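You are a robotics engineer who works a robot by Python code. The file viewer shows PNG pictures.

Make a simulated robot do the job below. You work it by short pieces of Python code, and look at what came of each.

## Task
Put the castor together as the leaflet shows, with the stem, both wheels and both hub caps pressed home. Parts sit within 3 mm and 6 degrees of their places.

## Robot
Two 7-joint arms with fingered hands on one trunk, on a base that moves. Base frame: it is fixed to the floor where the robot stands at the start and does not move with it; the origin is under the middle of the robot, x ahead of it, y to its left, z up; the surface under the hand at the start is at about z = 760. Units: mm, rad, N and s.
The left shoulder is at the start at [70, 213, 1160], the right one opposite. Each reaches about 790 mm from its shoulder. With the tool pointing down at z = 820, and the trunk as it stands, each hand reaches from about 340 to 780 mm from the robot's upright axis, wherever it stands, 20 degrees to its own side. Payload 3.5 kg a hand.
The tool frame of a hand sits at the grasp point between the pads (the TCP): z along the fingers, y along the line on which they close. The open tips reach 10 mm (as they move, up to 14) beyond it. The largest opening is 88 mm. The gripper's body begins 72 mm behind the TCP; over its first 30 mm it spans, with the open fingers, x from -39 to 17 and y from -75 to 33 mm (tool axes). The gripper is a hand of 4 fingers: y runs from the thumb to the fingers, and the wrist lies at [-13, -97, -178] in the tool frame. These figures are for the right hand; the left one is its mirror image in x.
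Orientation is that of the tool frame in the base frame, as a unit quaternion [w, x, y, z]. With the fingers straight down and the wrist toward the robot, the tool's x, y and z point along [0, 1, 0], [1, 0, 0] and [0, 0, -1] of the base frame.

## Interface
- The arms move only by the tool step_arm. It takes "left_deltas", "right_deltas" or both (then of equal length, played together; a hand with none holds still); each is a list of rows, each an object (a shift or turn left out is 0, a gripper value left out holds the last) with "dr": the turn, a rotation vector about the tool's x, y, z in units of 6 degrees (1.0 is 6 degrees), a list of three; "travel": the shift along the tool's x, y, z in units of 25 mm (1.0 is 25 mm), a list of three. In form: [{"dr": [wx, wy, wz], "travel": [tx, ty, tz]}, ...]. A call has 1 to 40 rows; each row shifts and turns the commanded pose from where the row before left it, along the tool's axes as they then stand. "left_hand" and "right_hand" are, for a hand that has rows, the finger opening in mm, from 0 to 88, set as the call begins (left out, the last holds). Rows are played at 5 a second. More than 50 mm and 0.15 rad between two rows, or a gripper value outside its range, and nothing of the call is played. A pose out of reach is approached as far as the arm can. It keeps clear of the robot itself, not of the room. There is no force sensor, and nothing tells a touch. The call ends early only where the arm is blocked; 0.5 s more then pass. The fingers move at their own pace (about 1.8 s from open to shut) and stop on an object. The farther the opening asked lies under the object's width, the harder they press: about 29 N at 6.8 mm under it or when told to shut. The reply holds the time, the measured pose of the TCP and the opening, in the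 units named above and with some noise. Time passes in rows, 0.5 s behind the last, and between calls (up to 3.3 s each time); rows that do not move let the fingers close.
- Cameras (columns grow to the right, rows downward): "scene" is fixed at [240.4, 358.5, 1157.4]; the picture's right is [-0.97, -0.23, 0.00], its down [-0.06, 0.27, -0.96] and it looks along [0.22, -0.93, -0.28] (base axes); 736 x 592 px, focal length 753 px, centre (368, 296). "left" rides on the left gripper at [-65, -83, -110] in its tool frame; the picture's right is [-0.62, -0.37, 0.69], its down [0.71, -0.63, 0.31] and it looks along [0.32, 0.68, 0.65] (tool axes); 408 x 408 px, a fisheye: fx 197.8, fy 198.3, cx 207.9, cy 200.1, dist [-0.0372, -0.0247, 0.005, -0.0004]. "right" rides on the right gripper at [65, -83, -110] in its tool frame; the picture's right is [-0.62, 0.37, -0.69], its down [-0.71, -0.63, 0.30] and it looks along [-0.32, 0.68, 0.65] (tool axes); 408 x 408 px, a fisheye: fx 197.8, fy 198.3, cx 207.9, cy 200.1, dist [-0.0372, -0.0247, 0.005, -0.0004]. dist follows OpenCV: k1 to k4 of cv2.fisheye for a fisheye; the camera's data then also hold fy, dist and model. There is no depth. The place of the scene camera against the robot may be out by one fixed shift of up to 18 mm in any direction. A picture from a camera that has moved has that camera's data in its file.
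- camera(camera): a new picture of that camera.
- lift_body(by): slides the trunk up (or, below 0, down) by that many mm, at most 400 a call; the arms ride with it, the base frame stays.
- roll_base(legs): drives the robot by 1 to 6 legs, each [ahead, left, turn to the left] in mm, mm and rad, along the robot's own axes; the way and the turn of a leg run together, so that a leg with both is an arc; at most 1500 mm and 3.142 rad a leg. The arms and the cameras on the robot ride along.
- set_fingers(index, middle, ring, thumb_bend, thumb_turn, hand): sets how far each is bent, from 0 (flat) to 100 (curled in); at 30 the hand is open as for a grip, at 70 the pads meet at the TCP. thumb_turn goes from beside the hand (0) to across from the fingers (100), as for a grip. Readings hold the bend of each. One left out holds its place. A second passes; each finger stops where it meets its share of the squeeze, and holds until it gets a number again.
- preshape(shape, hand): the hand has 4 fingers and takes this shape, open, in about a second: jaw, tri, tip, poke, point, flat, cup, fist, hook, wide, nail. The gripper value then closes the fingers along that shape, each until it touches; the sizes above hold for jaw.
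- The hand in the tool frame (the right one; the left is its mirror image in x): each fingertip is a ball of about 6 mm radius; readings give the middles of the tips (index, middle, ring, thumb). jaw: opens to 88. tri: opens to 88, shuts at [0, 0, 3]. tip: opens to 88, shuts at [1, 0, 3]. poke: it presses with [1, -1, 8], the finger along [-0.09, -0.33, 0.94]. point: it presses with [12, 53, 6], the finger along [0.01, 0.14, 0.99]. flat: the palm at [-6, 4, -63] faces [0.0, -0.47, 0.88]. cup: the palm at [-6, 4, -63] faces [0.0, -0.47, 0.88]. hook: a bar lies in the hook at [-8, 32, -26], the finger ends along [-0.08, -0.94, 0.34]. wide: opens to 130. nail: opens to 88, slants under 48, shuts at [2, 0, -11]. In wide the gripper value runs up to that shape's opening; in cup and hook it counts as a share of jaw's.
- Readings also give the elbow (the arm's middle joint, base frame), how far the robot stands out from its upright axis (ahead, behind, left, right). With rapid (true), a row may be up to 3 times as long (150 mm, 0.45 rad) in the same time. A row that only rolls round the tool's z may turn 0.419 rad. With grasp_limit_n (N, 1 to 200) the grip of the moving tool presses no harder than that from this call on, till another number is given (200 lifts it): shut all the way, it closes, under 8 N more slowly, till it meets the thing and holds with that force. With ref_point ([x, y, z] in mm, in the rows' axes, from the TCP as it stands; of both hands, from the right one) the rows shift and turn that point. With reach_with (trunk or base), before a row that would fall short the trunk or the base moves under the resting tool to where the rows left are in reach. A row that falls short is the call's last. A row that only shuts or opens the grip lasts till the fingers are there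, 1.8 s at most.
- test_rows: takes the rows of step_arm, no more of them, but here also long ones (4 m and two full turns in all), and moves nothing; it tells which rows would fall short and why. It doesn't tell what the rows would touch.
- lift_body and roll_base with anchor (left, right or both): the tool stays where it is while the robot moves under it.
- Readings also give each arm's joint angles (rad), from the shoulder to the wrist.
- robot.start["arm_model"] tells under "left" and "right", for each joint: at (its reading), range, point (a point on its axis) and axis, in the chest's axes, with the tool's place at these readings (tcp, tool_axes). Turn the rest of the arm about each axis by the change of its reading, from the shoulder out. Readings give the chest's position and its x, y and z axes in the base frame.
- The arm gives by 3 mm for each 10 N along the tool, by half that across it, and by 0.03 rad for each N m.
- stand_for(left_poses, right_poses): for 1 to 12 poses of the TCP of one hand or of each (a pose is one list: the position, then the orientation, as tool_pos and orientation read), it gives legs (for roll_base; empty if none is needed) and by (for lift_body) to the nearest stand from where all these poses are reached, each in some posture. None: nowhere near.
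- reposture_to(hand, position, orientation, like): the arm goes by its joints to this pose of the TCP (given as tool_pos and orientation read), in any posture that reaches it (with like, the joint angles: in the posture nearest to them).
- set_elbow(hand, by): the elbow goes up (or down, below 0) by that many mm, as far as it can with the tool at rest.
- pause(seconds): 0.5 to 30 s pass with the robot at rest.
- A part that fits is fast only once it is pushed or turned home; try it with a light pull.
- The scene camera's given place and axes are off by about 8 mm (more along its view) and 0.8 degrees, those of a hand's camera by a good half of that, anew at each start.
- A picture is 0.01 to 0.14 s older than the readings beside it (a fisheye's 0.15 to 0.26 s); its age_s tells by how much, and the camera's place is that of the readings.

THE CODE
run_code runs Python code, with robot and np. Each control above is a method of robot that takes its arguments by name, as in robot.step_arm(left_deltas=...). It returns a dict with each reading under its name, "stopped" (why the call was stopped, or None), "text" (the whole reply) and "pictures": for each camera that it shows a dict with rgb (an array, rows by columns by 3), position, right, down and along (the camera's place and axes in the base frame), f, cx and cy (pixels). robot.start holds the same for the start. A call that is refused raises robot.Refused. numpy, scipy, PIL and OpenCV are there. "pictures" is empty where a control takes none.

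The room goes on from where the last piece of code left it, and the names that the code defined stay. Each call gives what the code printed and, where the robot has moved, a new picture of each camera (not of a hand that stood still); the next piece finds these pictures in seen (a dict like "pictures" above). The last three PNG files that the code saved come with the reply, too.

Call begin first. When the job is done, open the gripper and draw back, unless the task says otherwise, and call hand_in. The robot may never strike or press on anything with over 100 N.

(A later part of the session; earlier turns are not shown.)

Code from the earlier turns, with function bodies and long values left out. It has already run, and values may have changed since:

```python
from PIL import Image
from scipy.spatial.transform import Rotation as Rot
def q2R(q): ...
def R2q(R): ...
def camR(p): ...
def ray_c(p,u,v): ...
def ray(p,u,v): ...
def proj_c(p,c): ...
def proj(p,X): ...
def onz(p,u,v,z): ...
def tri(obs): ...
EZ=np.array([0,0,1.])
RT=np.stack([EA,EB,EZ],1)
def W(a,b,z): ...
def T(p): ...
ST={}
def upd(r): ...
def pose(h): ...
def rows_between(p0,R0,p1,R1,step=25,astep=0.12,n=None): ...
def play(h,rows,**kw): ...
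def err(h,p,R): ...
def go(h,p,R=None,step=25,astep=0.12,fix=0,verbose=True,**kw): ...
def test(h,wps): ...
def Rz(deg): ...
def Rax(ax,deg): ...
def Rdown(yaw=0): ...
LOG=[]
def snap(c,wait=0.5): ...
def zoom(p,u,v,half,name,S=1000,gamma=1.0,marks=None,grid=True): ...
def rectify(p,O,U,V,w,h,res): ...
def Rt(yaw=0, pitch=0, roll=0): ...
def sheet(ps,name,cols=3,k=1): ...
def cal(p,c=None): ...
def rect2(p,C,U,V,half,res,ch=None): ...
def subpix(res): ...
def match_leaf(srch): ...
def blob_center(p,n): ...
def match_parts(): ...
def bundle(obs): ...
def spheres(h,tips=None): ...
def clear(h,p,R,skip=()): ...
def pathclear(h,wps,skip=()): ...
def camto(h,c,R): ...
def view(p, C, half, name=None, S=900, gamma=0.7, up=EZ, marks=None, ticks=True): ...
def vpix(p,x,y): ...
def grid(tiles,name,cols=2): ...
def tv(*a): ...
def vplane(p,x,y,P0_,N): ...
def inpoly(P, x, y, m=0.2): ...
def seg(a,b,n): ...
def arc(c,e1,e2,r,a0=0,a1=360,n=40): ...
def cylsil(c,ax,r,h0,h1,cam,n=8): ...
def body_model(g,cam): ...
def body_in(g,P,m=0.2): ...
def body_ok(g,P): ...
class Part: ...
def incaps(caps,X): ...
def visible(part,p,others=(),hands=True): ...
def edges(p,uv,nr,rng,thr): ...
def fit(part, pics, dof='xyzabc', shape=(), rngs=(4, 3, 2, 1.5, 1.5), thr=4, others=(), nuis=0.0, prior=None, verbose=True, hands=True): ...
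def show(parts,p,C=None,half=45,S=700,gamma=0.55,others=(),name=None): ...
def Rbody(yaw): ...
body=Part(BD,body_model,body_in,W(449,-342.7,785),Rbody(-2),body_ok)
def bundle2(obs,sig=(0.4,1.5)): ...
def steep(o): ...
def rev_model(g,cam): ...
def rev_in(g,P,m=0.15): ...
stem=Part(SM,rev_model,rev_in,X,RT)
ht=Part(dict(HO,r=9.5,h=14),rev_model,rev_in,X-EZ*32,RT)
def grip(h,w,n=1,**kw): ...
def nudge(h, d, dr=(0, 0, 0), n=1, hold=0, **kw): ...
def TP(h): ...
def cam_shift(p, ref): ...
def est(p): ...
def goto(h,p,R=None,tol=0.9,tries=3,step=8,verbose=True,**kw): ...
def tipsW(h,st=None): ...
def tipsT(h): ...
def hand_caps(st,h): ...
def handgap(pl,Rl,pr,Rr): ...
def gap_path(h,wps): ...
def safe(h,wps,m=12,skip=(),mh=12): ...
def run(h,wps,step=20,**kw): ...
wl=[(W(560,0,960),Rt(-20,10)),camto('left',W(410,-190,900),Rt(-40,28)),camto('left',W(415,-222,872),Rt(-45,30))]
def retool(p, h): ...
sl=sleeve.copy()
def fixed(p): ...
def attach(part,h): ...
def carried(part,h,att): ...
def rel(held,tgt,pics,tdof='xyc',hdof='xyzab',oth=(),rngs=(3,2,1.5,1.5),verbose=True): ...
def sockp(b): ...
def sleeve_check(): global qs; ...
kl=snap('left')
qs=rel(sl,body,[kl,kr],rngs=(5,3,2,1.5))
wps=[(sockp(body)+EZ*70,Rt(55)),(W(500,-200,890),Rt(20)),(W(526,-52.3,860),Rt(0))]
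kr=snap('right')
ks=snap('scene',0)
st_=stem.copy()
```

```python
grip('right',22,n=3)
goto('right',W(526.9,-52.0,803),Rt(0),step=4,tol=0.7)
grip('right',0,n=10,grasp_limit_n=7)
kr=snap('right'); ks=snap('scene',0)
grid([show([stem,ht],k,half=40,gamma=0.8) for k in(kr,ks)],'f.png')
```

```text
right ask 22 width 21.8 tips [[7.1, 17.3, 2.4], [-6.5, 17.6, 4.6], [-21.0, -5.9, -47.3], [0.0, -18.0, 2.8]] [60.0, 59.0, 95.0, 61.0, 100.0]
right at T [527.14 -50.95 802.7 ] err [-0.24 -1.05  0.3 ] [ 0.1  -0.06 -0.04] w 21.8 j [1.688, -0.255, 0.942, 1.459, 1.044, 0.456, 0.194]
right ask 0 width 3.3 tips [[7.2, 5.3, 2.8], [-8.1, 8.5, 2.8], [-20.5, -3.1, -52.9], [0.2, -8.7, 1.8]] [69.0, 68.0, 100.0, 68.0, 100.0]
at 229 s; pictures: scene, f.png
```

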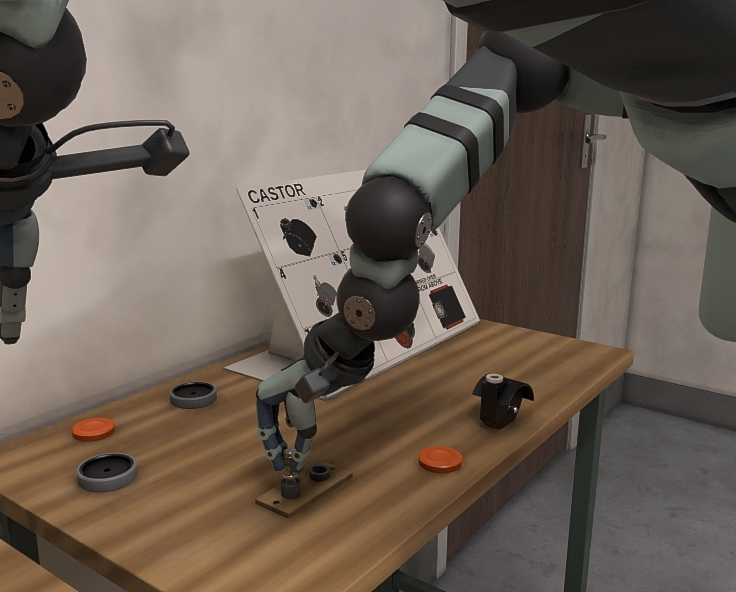

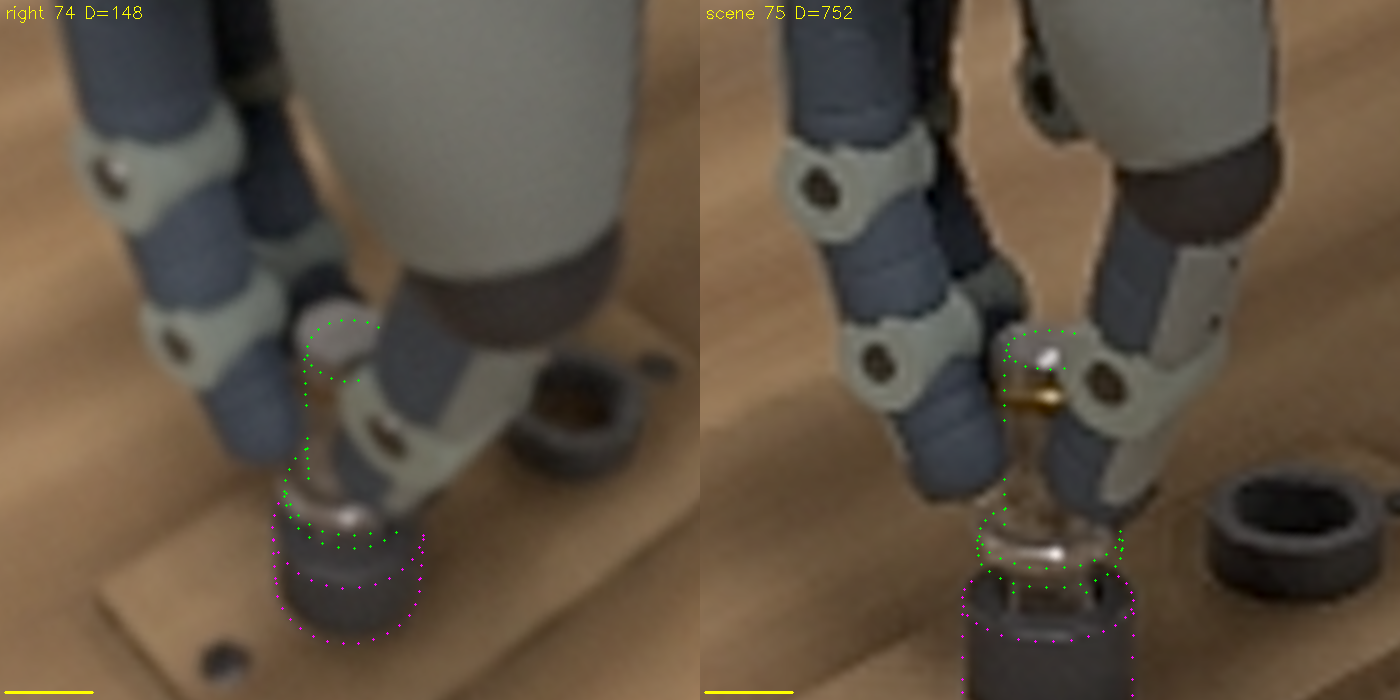

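```python
nudge('right',(-0.6,-0.6,2),n=2)
nudge('right',(0,0,18),n=9)
grip('right',0,n=3,grasp_limit_n=14)
nudge('right',(0,0,45),n=4)
k1=snap('right'); k2=snap('scene',0); INH=[k1,k2]; print(TP('right'),ST['right_gripper_width'])
sm=stem.copy(); sm.p=pose('right')[0]+W(1.3,0,8.6); sm.g['Lp']=19
fit(sm,[k1,k2],dof='xyzab',nuis=1,prior=lambda P:(T(P.p-P.R[:,2]*11-pose('right')[0])[:2]-[1.3,0])*0.5)
grid([show(sm,k,C=sm.p-EZ*22,half=40,gamma=0.8) for k in(k1,k2)],'f.png')
```

```text
right ask 0 width 2.7 tips [[7.2, 5.3, 2.8], [-6.7, 8.9, 4.1], [-21.1, -3.8, -54.5], [-1.2, -7.3, 2.1]] [70.0, 67.0, 100.0, 68.0, 100.0]
[525.57 -51.08 866.2 ] 3.1
fit T [527.83 -51.48 878.57] moved [ 0.96 -0.4   3.77] turn [ 1.04  4.46 -0.01] sd [0.82 0.7  1.02 0.57 0.63] n 129 med|r| 0.31 {}
at 234 s; pictures: scene, right, f.png
```

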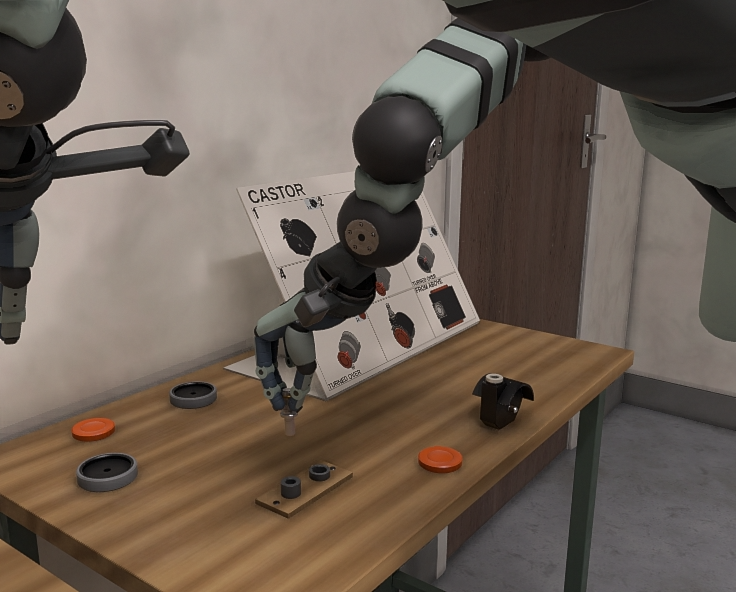

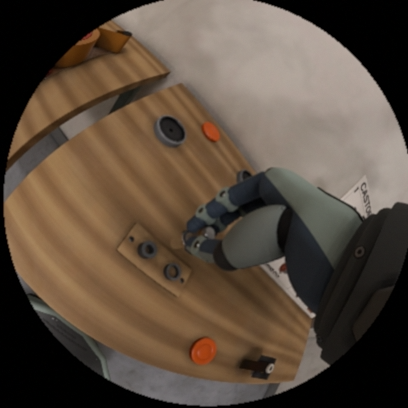

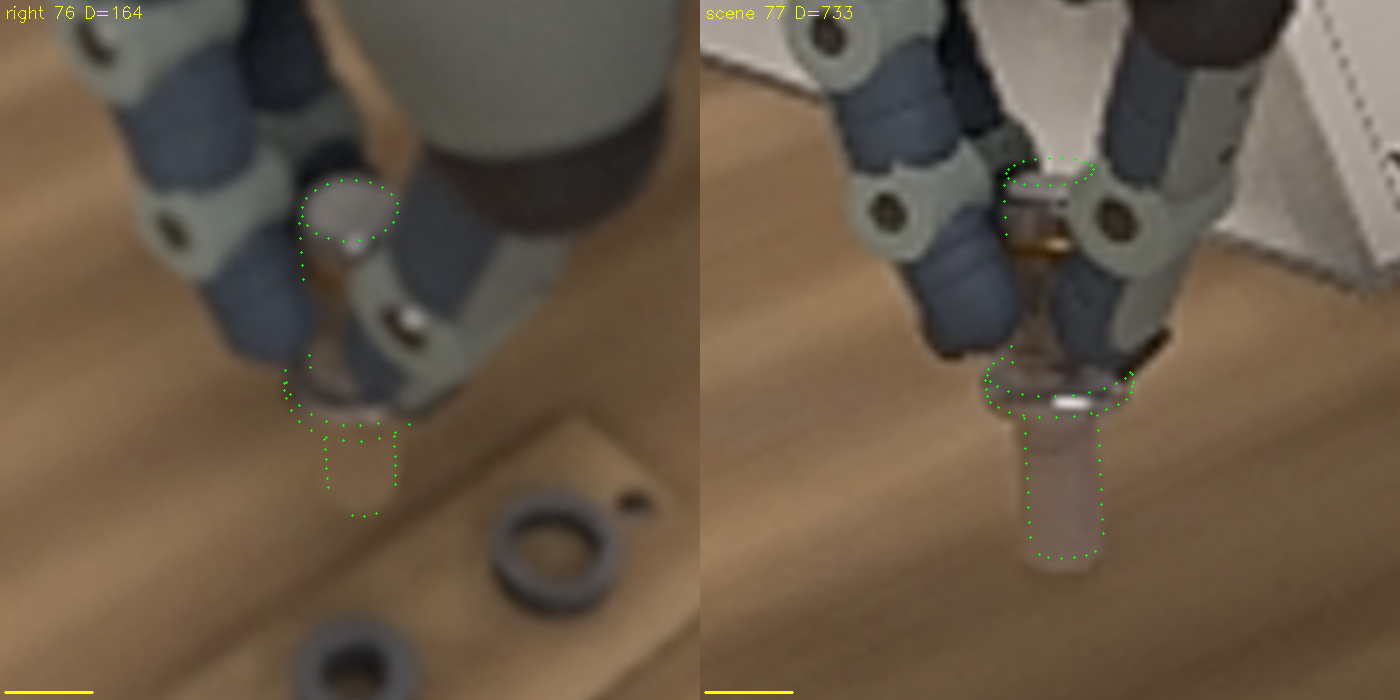

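```python
att=attach(sm,'right'); sl.p=sockp(body)+EZ*4.3; sl.R=RT.copy()
wps=[(W(520,-100,905),Rt(0)),(W(490,-250,905),Rt(30)),(sockp(body)+EZ*66,Rt(55))]
if safe('right',wps):
    run('right',wps); k3=snap('scene'); k4=snap('right',0)
    wl=[(W(560,0,960),Rt(-20,10)),camto('left',W(410,-190,900),Rt(-40,28)),camto('left',W(415,-222,872),Rt(-45,30))]
    if safe('left',wl):
        run('left',wl,step=15); kl=snap('left'); kr=snap('right',0)
        carried(sm,'right',att)
        fit(sm,[kl,kr,k3]+[retool(p,'right') for p in INH],dof='xyzab',shape=['Lp','rp','tc'],nuis=1)
        print('axis',T(sm.R[:,2]),'in tool',attach(sm,'right')[0])
        grid([show([sm,sl,body],k,C=sockp(body)+EZ*35,half=50,gamma=0.7) for k in(kl,kr,k3,k4)],'f.png')
```

```text
OK [array([ 520., -100.,  905.]), array([ 490., -250.,  905.]), array([ 449.93, -320.61,  887.43])] [(41.1, 'holder', 1), (79.9, 'holder', 1), (55.3, 'body', 1)] [(133.3, 15, 15), (151.5, 15, 15), (349.9, 15, 15)] every row is in reach
right at T [ 451.66 -323.42  888.4 ] err [-1.74  2.82 -0.97] [-0.32  0.26  0.11] w 2.8 j [2.101, 1.155, 0.728, 2.222, 0.513, 0.047, -1.58] elbow [ 249.7  -604.32 1211.7 ]
OK [array([560.,   0., 960.]), array([ 547.48, -220.51,  841.84]), array([ 550.68, -265.76,  818.24])] [(140.1, 'holder', 3), (58.5, 'holder', 3), (43.4, 'table', 3)] [(253.2, 15, 5), (58.9, 5, 6), (33.8, 5, 8)] every row is in reach
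left at T [ 547.87 -267.95  815.9 ] err [2.81 2.19 2.34] [-0.1  -0.16  0.49] w 12.4 j [1.552, 0.01, 0.696, 1.574, -0.36, 0.696, -1.237] elbow [ 403.97   69.45 1128.8 ]
fit T [ 454.98 -323.02  900.15] moved [-0.23 -0.62 -0.94] turn [ 1.25 -2.18 -0.01] sd [0.4  0.37 0.39 0.28 0.34] n 300 med|r| 0.31 {'Lp': np.float64(21.41), 'rp': np.float64(4.74), 'tc': np.float64(1.9)}
axis [0.02 0.02 1.  ] in tool [ -0.6    1.6  -11.44]
at 246 s; pictures: scene, right, left, f.png
```

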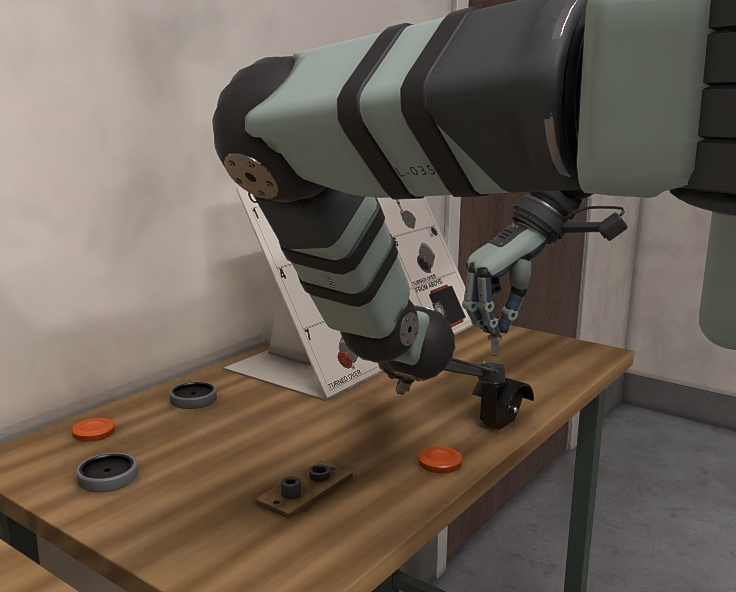

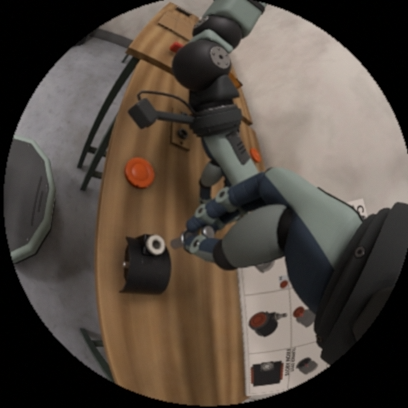

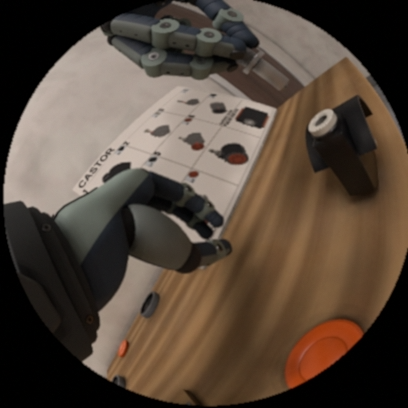

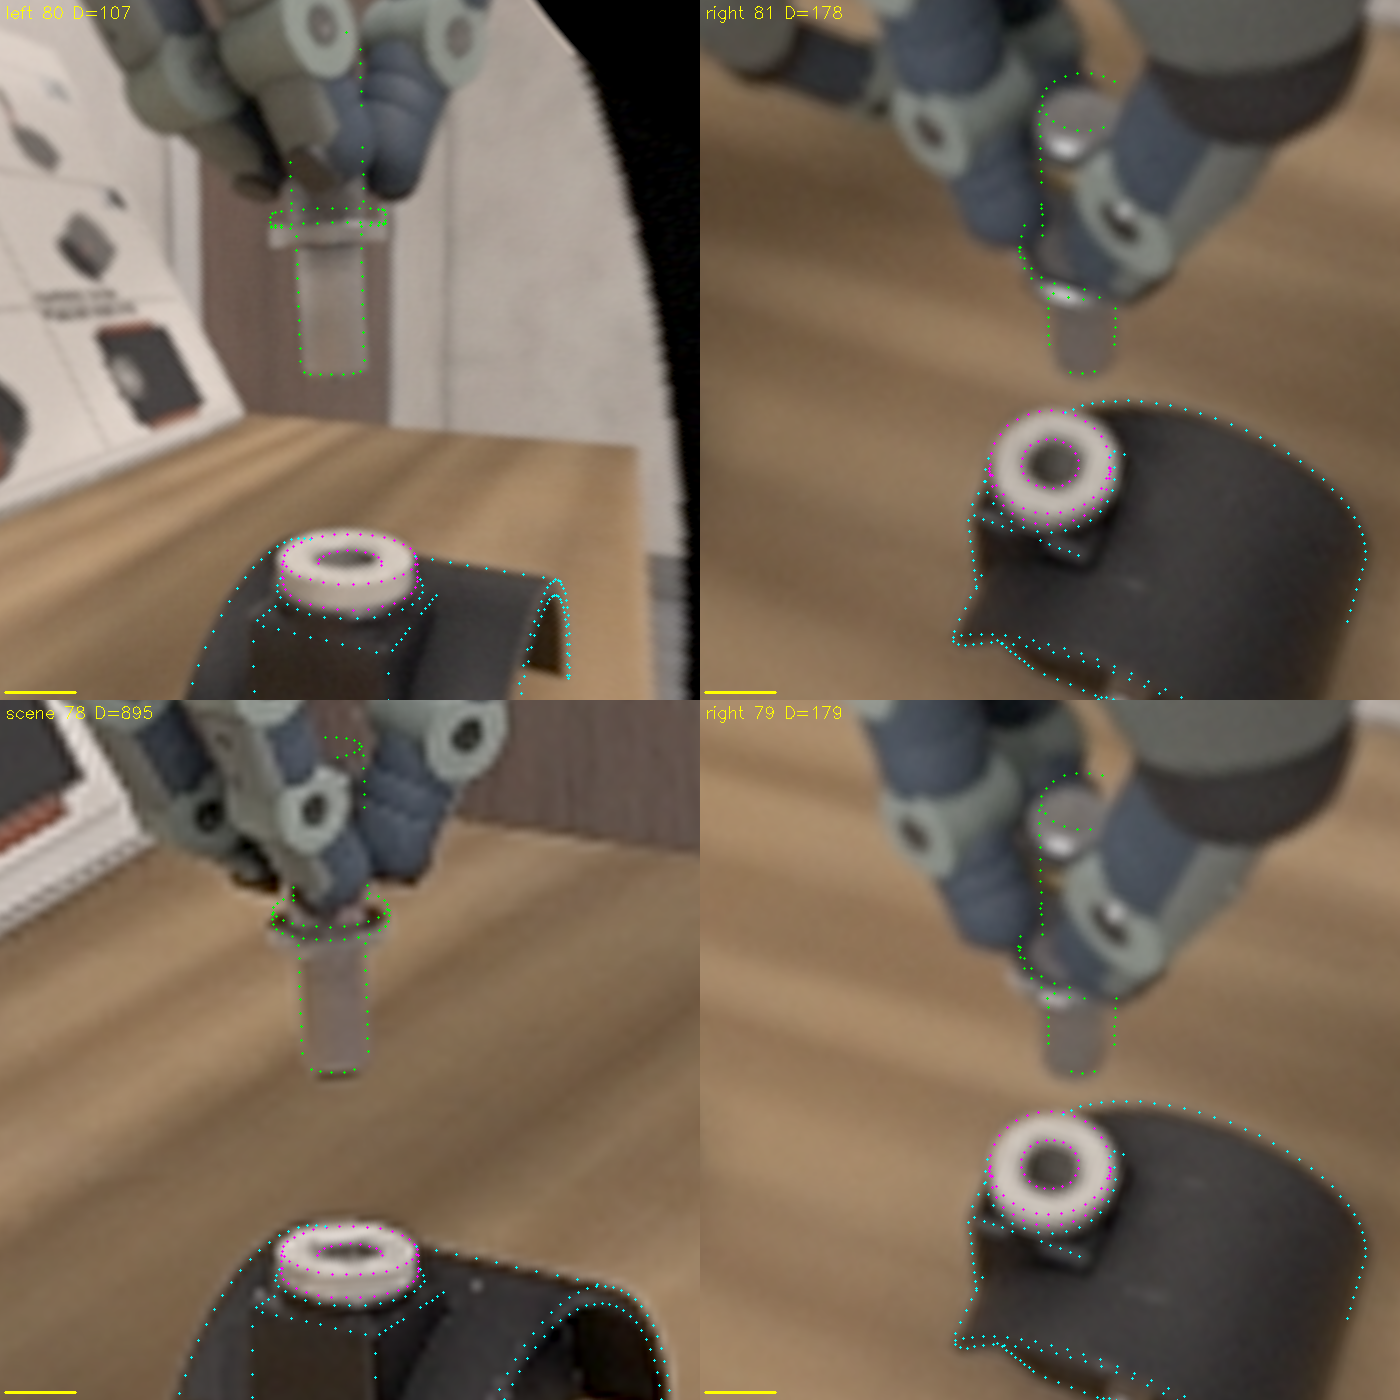

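```python
sm.g.update(Lp=18.2,tc=2.6,rp=4.6,rc=8.6); sm.p=sm.p-EZ*2.6
sl.g.update(rf=10.1,tf=3.9)
def stem_bot(s): return s.p-s.R[:,2]*(s.g['Lu']+s.g['tc']+s.g['Lp'])
fit(sm,[kl,kr,k3,k4],dof='xyzab',shape=['Lp','rp'],nuis=1,rngs=(2,1.5,1.5))
print('axis',T(sm.R[:,2]),'in tool',attach(sm,'right')[0]); att=attach(sm,'right')
grid([show([sm,sl,body],k,C=sockp(body)+EZ*45,half=40,gamma=0.7) for k in(kl,kr)],'f0.png')
def align_axis(a,b):
    v=np.cross(a,b); return Rot.from_rotvec(v/max(np.linalg.norm(v),1e-9)*np.arccos(np.clip(a@b,-1,1))).as_matrix()
D=align_axis(sm.R[:,2],EZ); p0,R0=pose('right'); tgt=sl.p+EZ*3.5+D@(p0-stem_bot(sm))
goto('right',tgt,D@R0,step=5)
def stem_check(hdof='xyzab'):
    global qs
    kl=snap('left'); kr=snap('right',0); carried(sm,'right',att)
    fit(body,[kl,kr],dof='xyc',nuis=1,others=[sm,sl],rngs=(3,2,1.5)); qs=[fixed(p) for p in (kl,kr)]
    sl.p=sockp(body)+EZ*4.3; fit(sl,qs,dof='xy',others=[sm,body],rngs=(2,1.5))
    fit(sm,qs,dof=hdof,others=[sl,body],rngs=(2,1.5,1.5))
    e=T(stem_bot(sm)-sl.p); print('bottom - sleeve',e,'axis',T(sm.R[:,2]),'TCP',TP('right'),'in tool',attach(sm,'right')[0])
    grid([show([sm,sl,body],k,C=sl.p+EZ*10,half=35,gamma=0.7) for k in qs],'f.png'); return e
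e=stem_check()
```

```text
fit T [ 455.82 -322.34  897.87] moved [0.84 0.68 0.32] turn [-0.91  1.73  0.  ] sd [0.41 0.38 0.38 0.34 0.35] n 254 med|r| 0.29 {'Lp': np.float64(18.83), 'rp': np.float64(4.79)}
axis [0.05 0.04 1.  ] in tool [-0.89  2.62 -9.15]
right at T [ 448.43 -321.98  865.1 ] err [-0.26  0.17  0.25] [ 0.03 -0.09 -0.19] w 2.1 j [2.028, 1.192, 0.696, 2.236, 0.4, 0.11, -1.679]
fit T [ 449.55 -342.21  782.4 ] moved [ 0.7  -0.76  0.  ] turn [ 0.    0.   -0.01] sd [0.37 0.38 0.18] n 345 med|r| 0.32 {}
fit T [ 450.81 -321.65  825.73] moved [ 0.17 -0.29  0.  ] turn [0. 0. 0.] sd [0.09 0.11] n 103 med|r| 0.33 {}
fit T [ 450.82 -319.87  875.03] moved [0.57 0.76 0.62] turn [-2.09 -0.34  0.01] sd [0.24 0.21 0.12 0.43 0.49] n 99 med|r| 0.32 {}
bottom - sleeve [0.21 0.09 3.9 ] axis [-0.    0.04  1.  ] TCP [ 448.48 -321.85  865.1 ] in tool [-0.94  3.61 -9.7 ]
at 250 s; pictures: scene, right, f0.png, f.png
```

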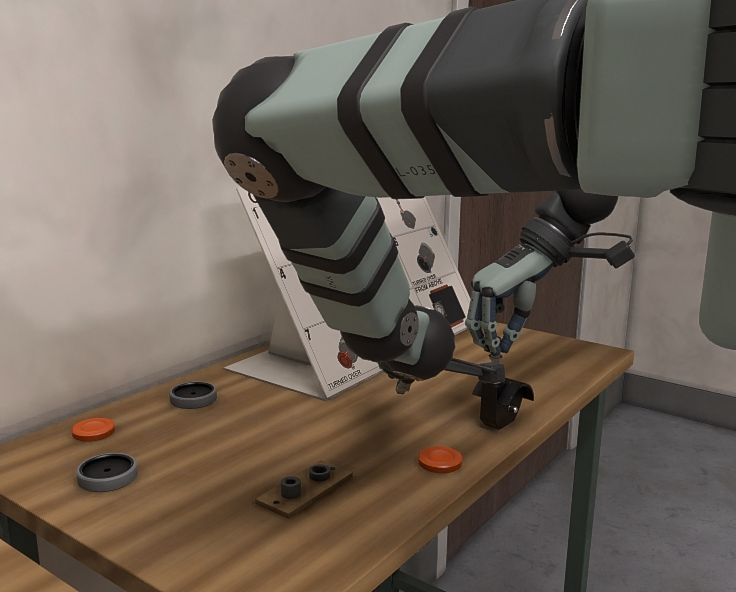

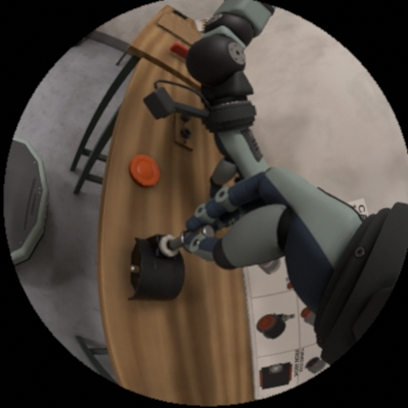

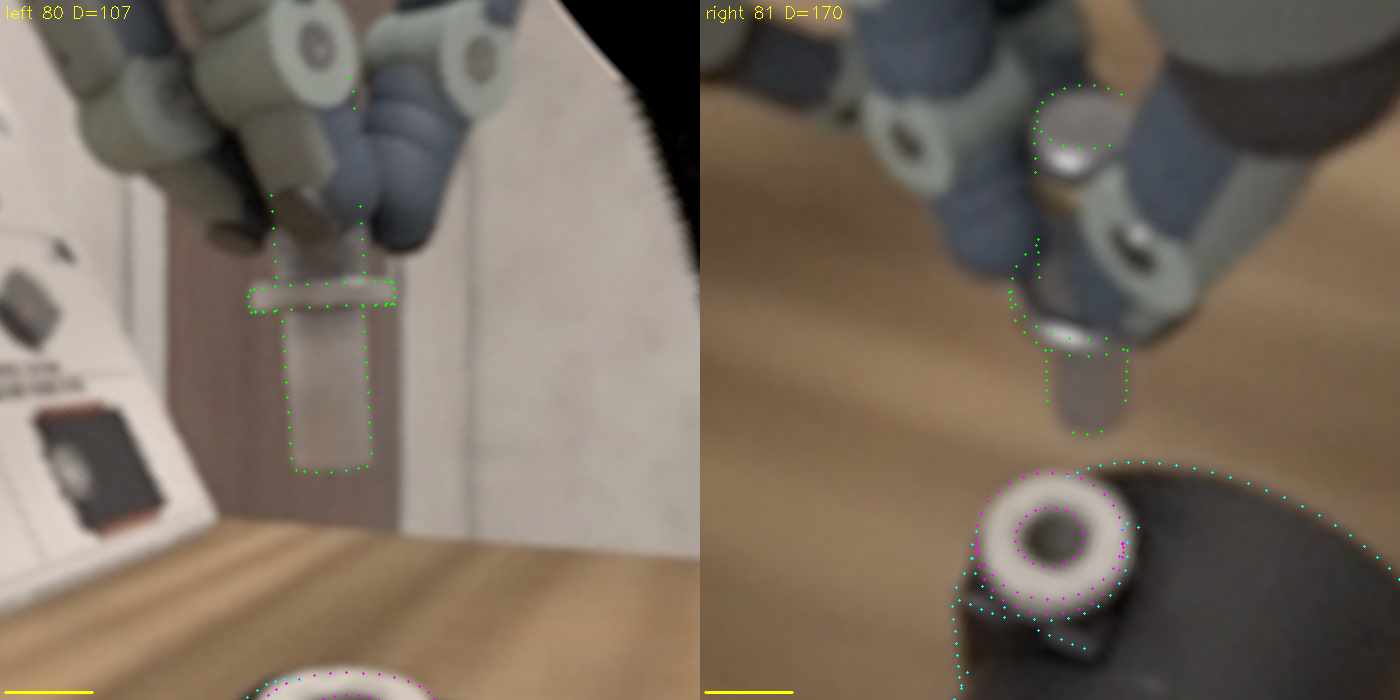

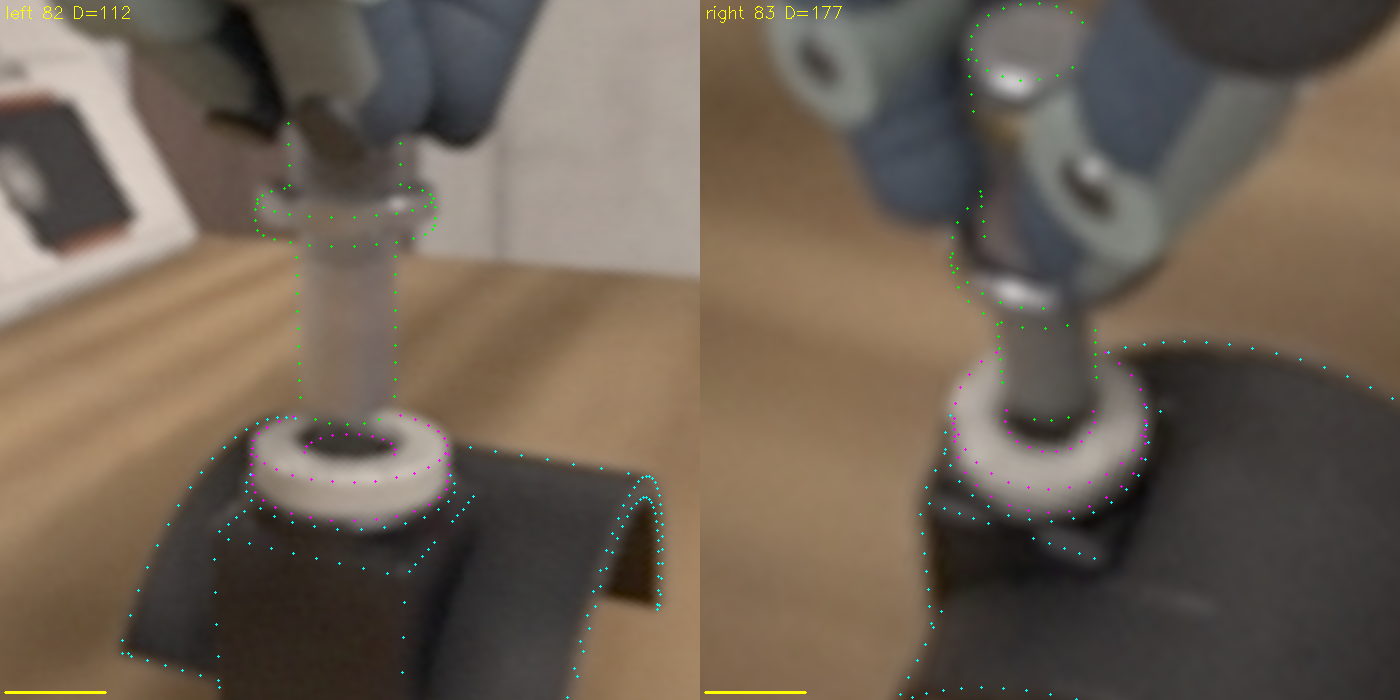

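```python
att=attach(sm,'right')
nudge('right',(-0.1,-0.9,-1),dr=(1.5,0,0),n=2,hold=1)
e=stem_check()
if np.hypot(*e[:2])<0.9:
    nudge('right',(-e[0]*0.5,-e[1]*0.5,-7),n=7,hold=1); e=stem_check()
```

```text
fit T [ 449.25 -341.59  782.4 ] moved [-0.3   0.61  0.  ] turn [0.   0.   0.18] sd [0.37 0.38 0.17] n 338 med|r| 0.29 {}
fit T [ 450.4  -320.84  825.73] moved [ 0.14 -0.09  0.  ] turn [0. 0. 0.] sd [0.09 0.1 ] n 98 med|r| 0.26 {}
fit T [ 449.41 -322.8   873.68] moved [-0.6  -0.94  0.49] turn [ 2.86 -1.37  0.02] sd [0.25 0.29 0.11 0.52 0.53] n 95 med|r| 0.40 {}
bottom - sleeve [ 0.49 -0.3   2.57] axis [-0.03 -0.04  1.  ] TCP [ 447.71 -323.6   863.2 ] in tool [ -0.99   2.54 -10.29]
fit T [ 448.87 -341.37  782.4 ] moved [-0.38  0.23  0.  ] turn [ 0.    0.   -0.18] sd [0.37 0.38 0.17] n 339 med|r| 0.29 {}
fit T [ 450.11 -321.03  825.73] moved [ 0.17 -0.51  0.  ] turn [0. 0. 0.] sd [0.1  0.12] n 87 med|r| 0.30 {}
fit T [ 449.63 -320.96  867.5 ] moved [-0.82  0.17  0.11] turn [1.1  0.26 0.  ] sd [0.21 0.2  0.1  0.51 0.47] n 113 med|r| 0.39 {}
bottom - sleeve [-0.29  0.34 -3.67] axis [-0.   -0.01  1.  ] TCP [ 448.16 -322.86  857.4 ] in tool [-0.17  3.29 -9.84]
at 253 s; pictures: scene, right, f.png
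```

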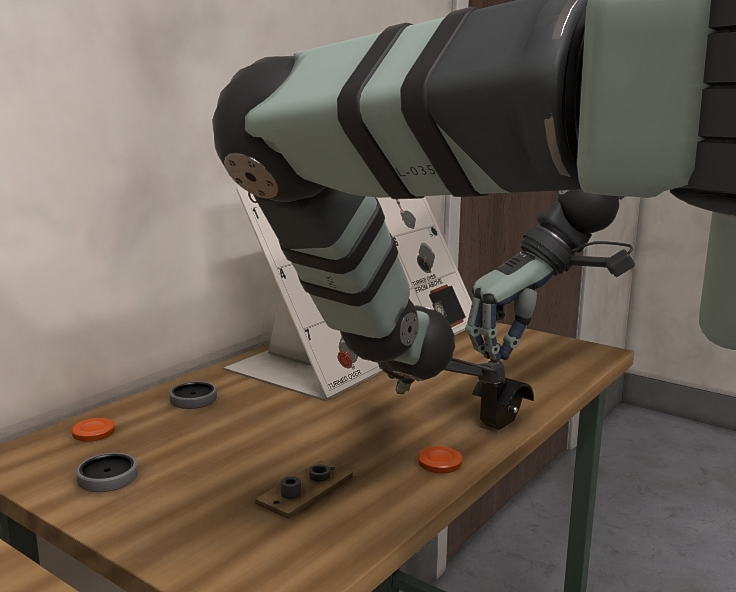

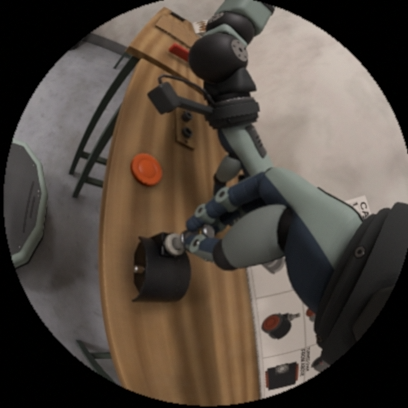

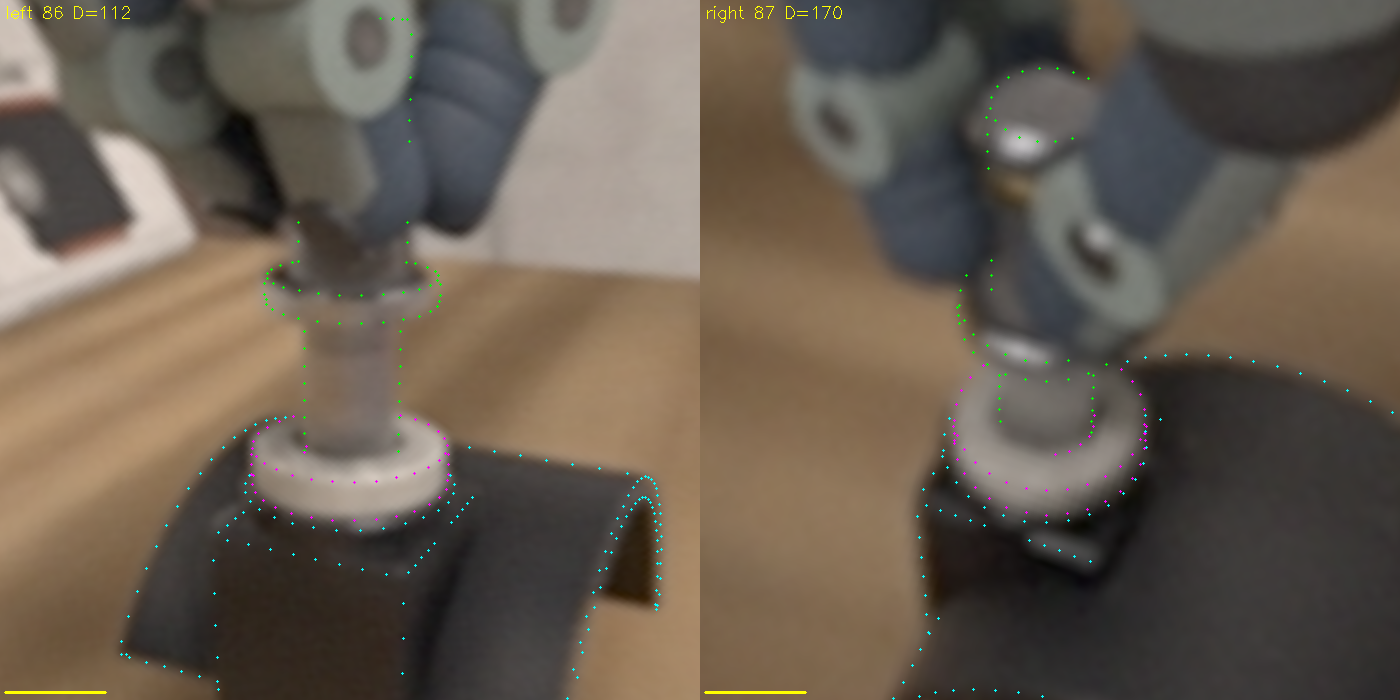

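```python
att=attach(sm,'right')
nudge('right',(0,0,-6),n=6,hold=1); e=stem_check()
Image.open('f.png').save('f0.png')
if e[2]<-8:
    att=attach(sm,'right'); nudge('right',(0,0,-5),n=6,hold=1); e=stem_check()
```

```text
fit T [ 449.32 -341.56  782.4 ] moved [ 0.45 -0.2   0.  ] turn [0.   0.   0.02] sd [0.37 0.37 0.17] n 337 med|r| 0.25 {}
fit T [ 450.65 -321.25  825.73] moved [ 0.26 -0.53  0.  ] turn [0. 0. 0.] sd [0.1  0.12] n 85 med|r| 0.31 {}
fit T [ 450.14 -318.24  859.71] moved [ 0.5   0.97 -0.58] turn [-0.77  2.61 -0.  ] sd [0.28 0.23 0.14 0.75 0.7 ] n 82 med|r| 0.37 {}
bottom - sleeve [ -2.38   2.67 -11.41] axis [0.04 0.01 1.  ] TCP [ 448.17 -321.12  850.2 ] in tool [-0.01  4.31 -9.17]
fit T [ 448.14 -341.58  782.4 ] moved [-1.19 -0.02  0.  ] turn [0.  0.  3.5] sd [0.37 0.37 0.17] n 325 med|r| 0.30 {}
fit T [ 448.92 -320.99  825.73] moved [ 0.99 -0.28  0.  ] turn [0. 0. 0.] sd [0.11 0.13] n 67 med|r| 0.38 {}
fit T [ 449.69 -321.71  856.5 ] moved [ 0.31 -1.72  0.39] turn [ 1.3  -0.85 -0.02] sd [0.24 0.38 0.13 0.93 0.59] n 73 med|r| 0.28 {}
bottom - sleeve [ -0.44  -0.04 -14.64] axis [ 0.03 -0.02  1.  ] TCP [ 447.39 -322.87  846.6 ] in tool [-1.26  3.13 -9.65]
at 258 s; pictures: scene, right, f0.png, f.png
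```

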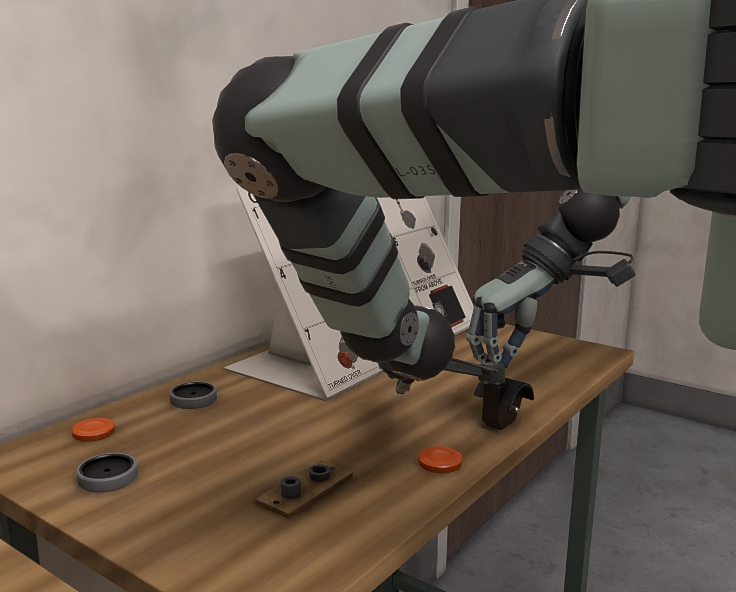

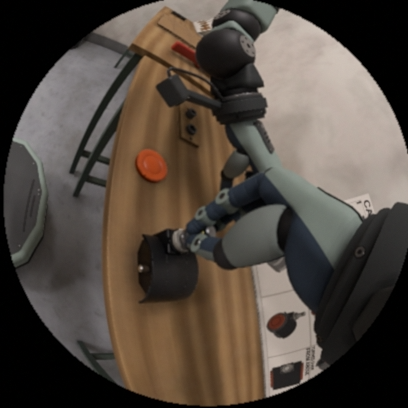

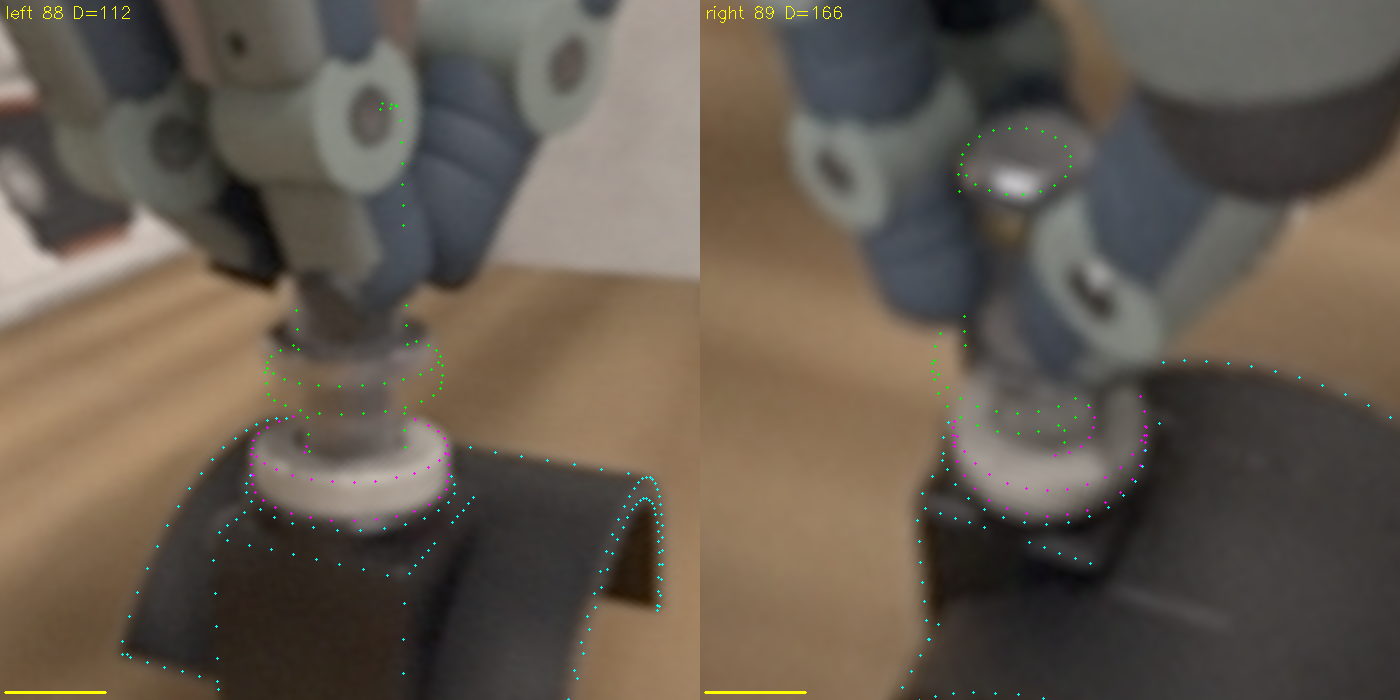

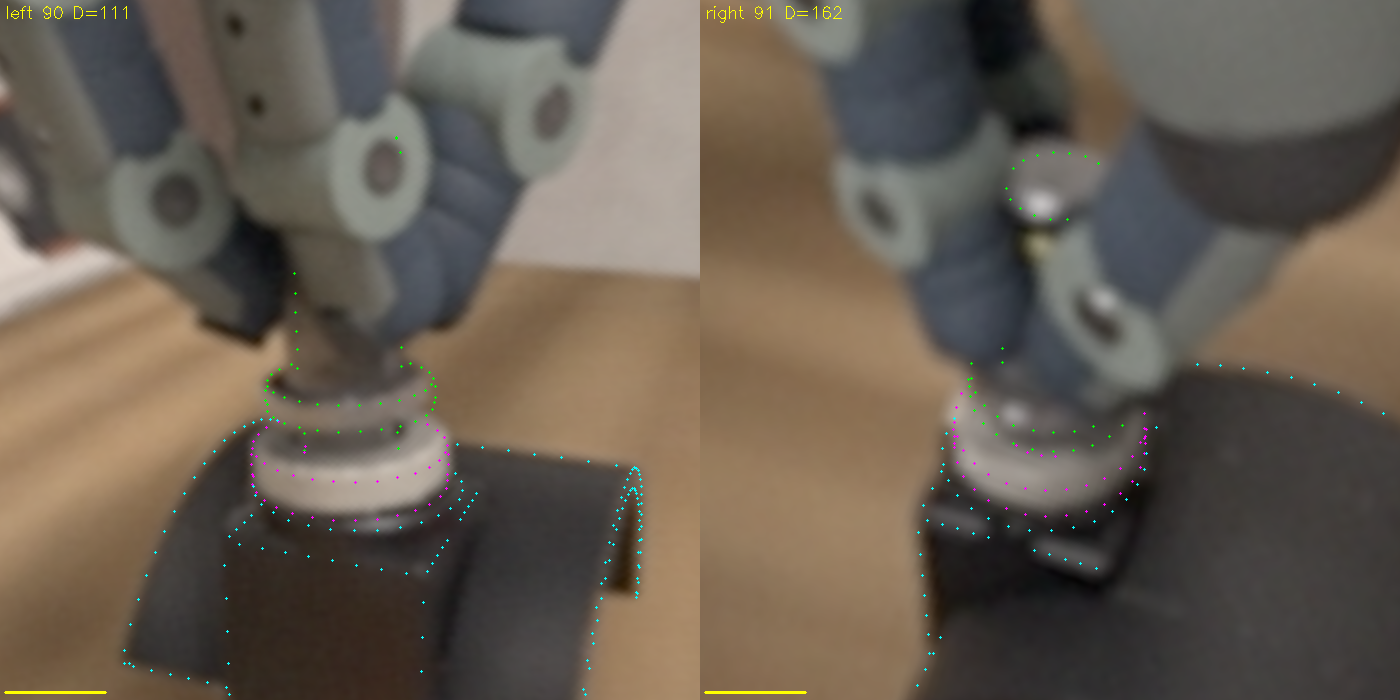

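```python
bb=body.copy(); fit(bb,[LOG[90],LOG[91]],dof='xyzabc',nuis=1,others=[sm,sl]); print(T(bb.R[:,2]))
grip('right',26,n=4)
nudge('right',(0,0,30),n=6)
kl=snap('left'); kr=snap('right',0)
fit(body,[kl,kr],dof='xyc',nuis=1,others=[sm,sl],rngs=(3,2,1.5)); qs=[fixed(p) for p in (kl,kr)]
sl.p=sockp(body)+EZ*4.3; fit(sl,qs,dof='xyz',others=[sm,body],rngs=(2,1.5))
sm.p=sl.p+EZ*(26.6+3); sm.R=RT.copy(); fit(sm,qs,dof='xyzab',others=[sl,body],rngs=(5,3,2,1.5))
print('sleeve',T(sl.p-sockp(body)),'collar gap',T(sm.p-sl.p)[2]-26.6)
grid([show([sm,sl,body],k,C=sl.p+EZ*10,half=35,gamma=0.7) for k in qs]+[view(k,sl.p+EZ*10,35,S=700) for k in qs],'f.png')
```

```text
fit T [ 448.23 -341.76  782.11] moved [ 0.1  -0.18 -0.29] turn [-0.34 -0.15 -0.05] sd [0.38 0.4  0.38 0.23 0.17 0.18] n 323 med|r| 0.26 {}
[-0.    0.01  1.  ]
right ask 26 width 27.0 tips [[6.6, 18.6, 2.1], [-8.1, 19.5, 4.3], [-21.5, -5.7, -47.8], [-0.1, -20.2, 2.1]] [58.0, 58.0, 95.0, 57.0, 100.0]
fit T [ 448.66 -339.62  782.4 ] moved [0.52 1.96 0.  ] turn [ 0.    0.   -2.99] sd [0.38 0.41 0.21] n 258 med|r| 0.34 {}
fit T [ 448.93 -318.48  825.92] moved [-0.61  0.28  0.19] turn [0. 0. 0.] sd [0.17 0.21 0.15] n 60 med|r| 0.48 {}
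fit T [ 448.67 -318.77  853.52] moved [-0.26 -0.28 -2.  ] turn [ 1.19 -4.34  0.01] sd [0.16 0.18 0.12 0.65 0.51] n 133 med|r| 0.38 {}
sleeve [-0.61  0.28  4.49] collar gap 1.001220873376404
at 262 s; pictures: scene, right, f.png
```

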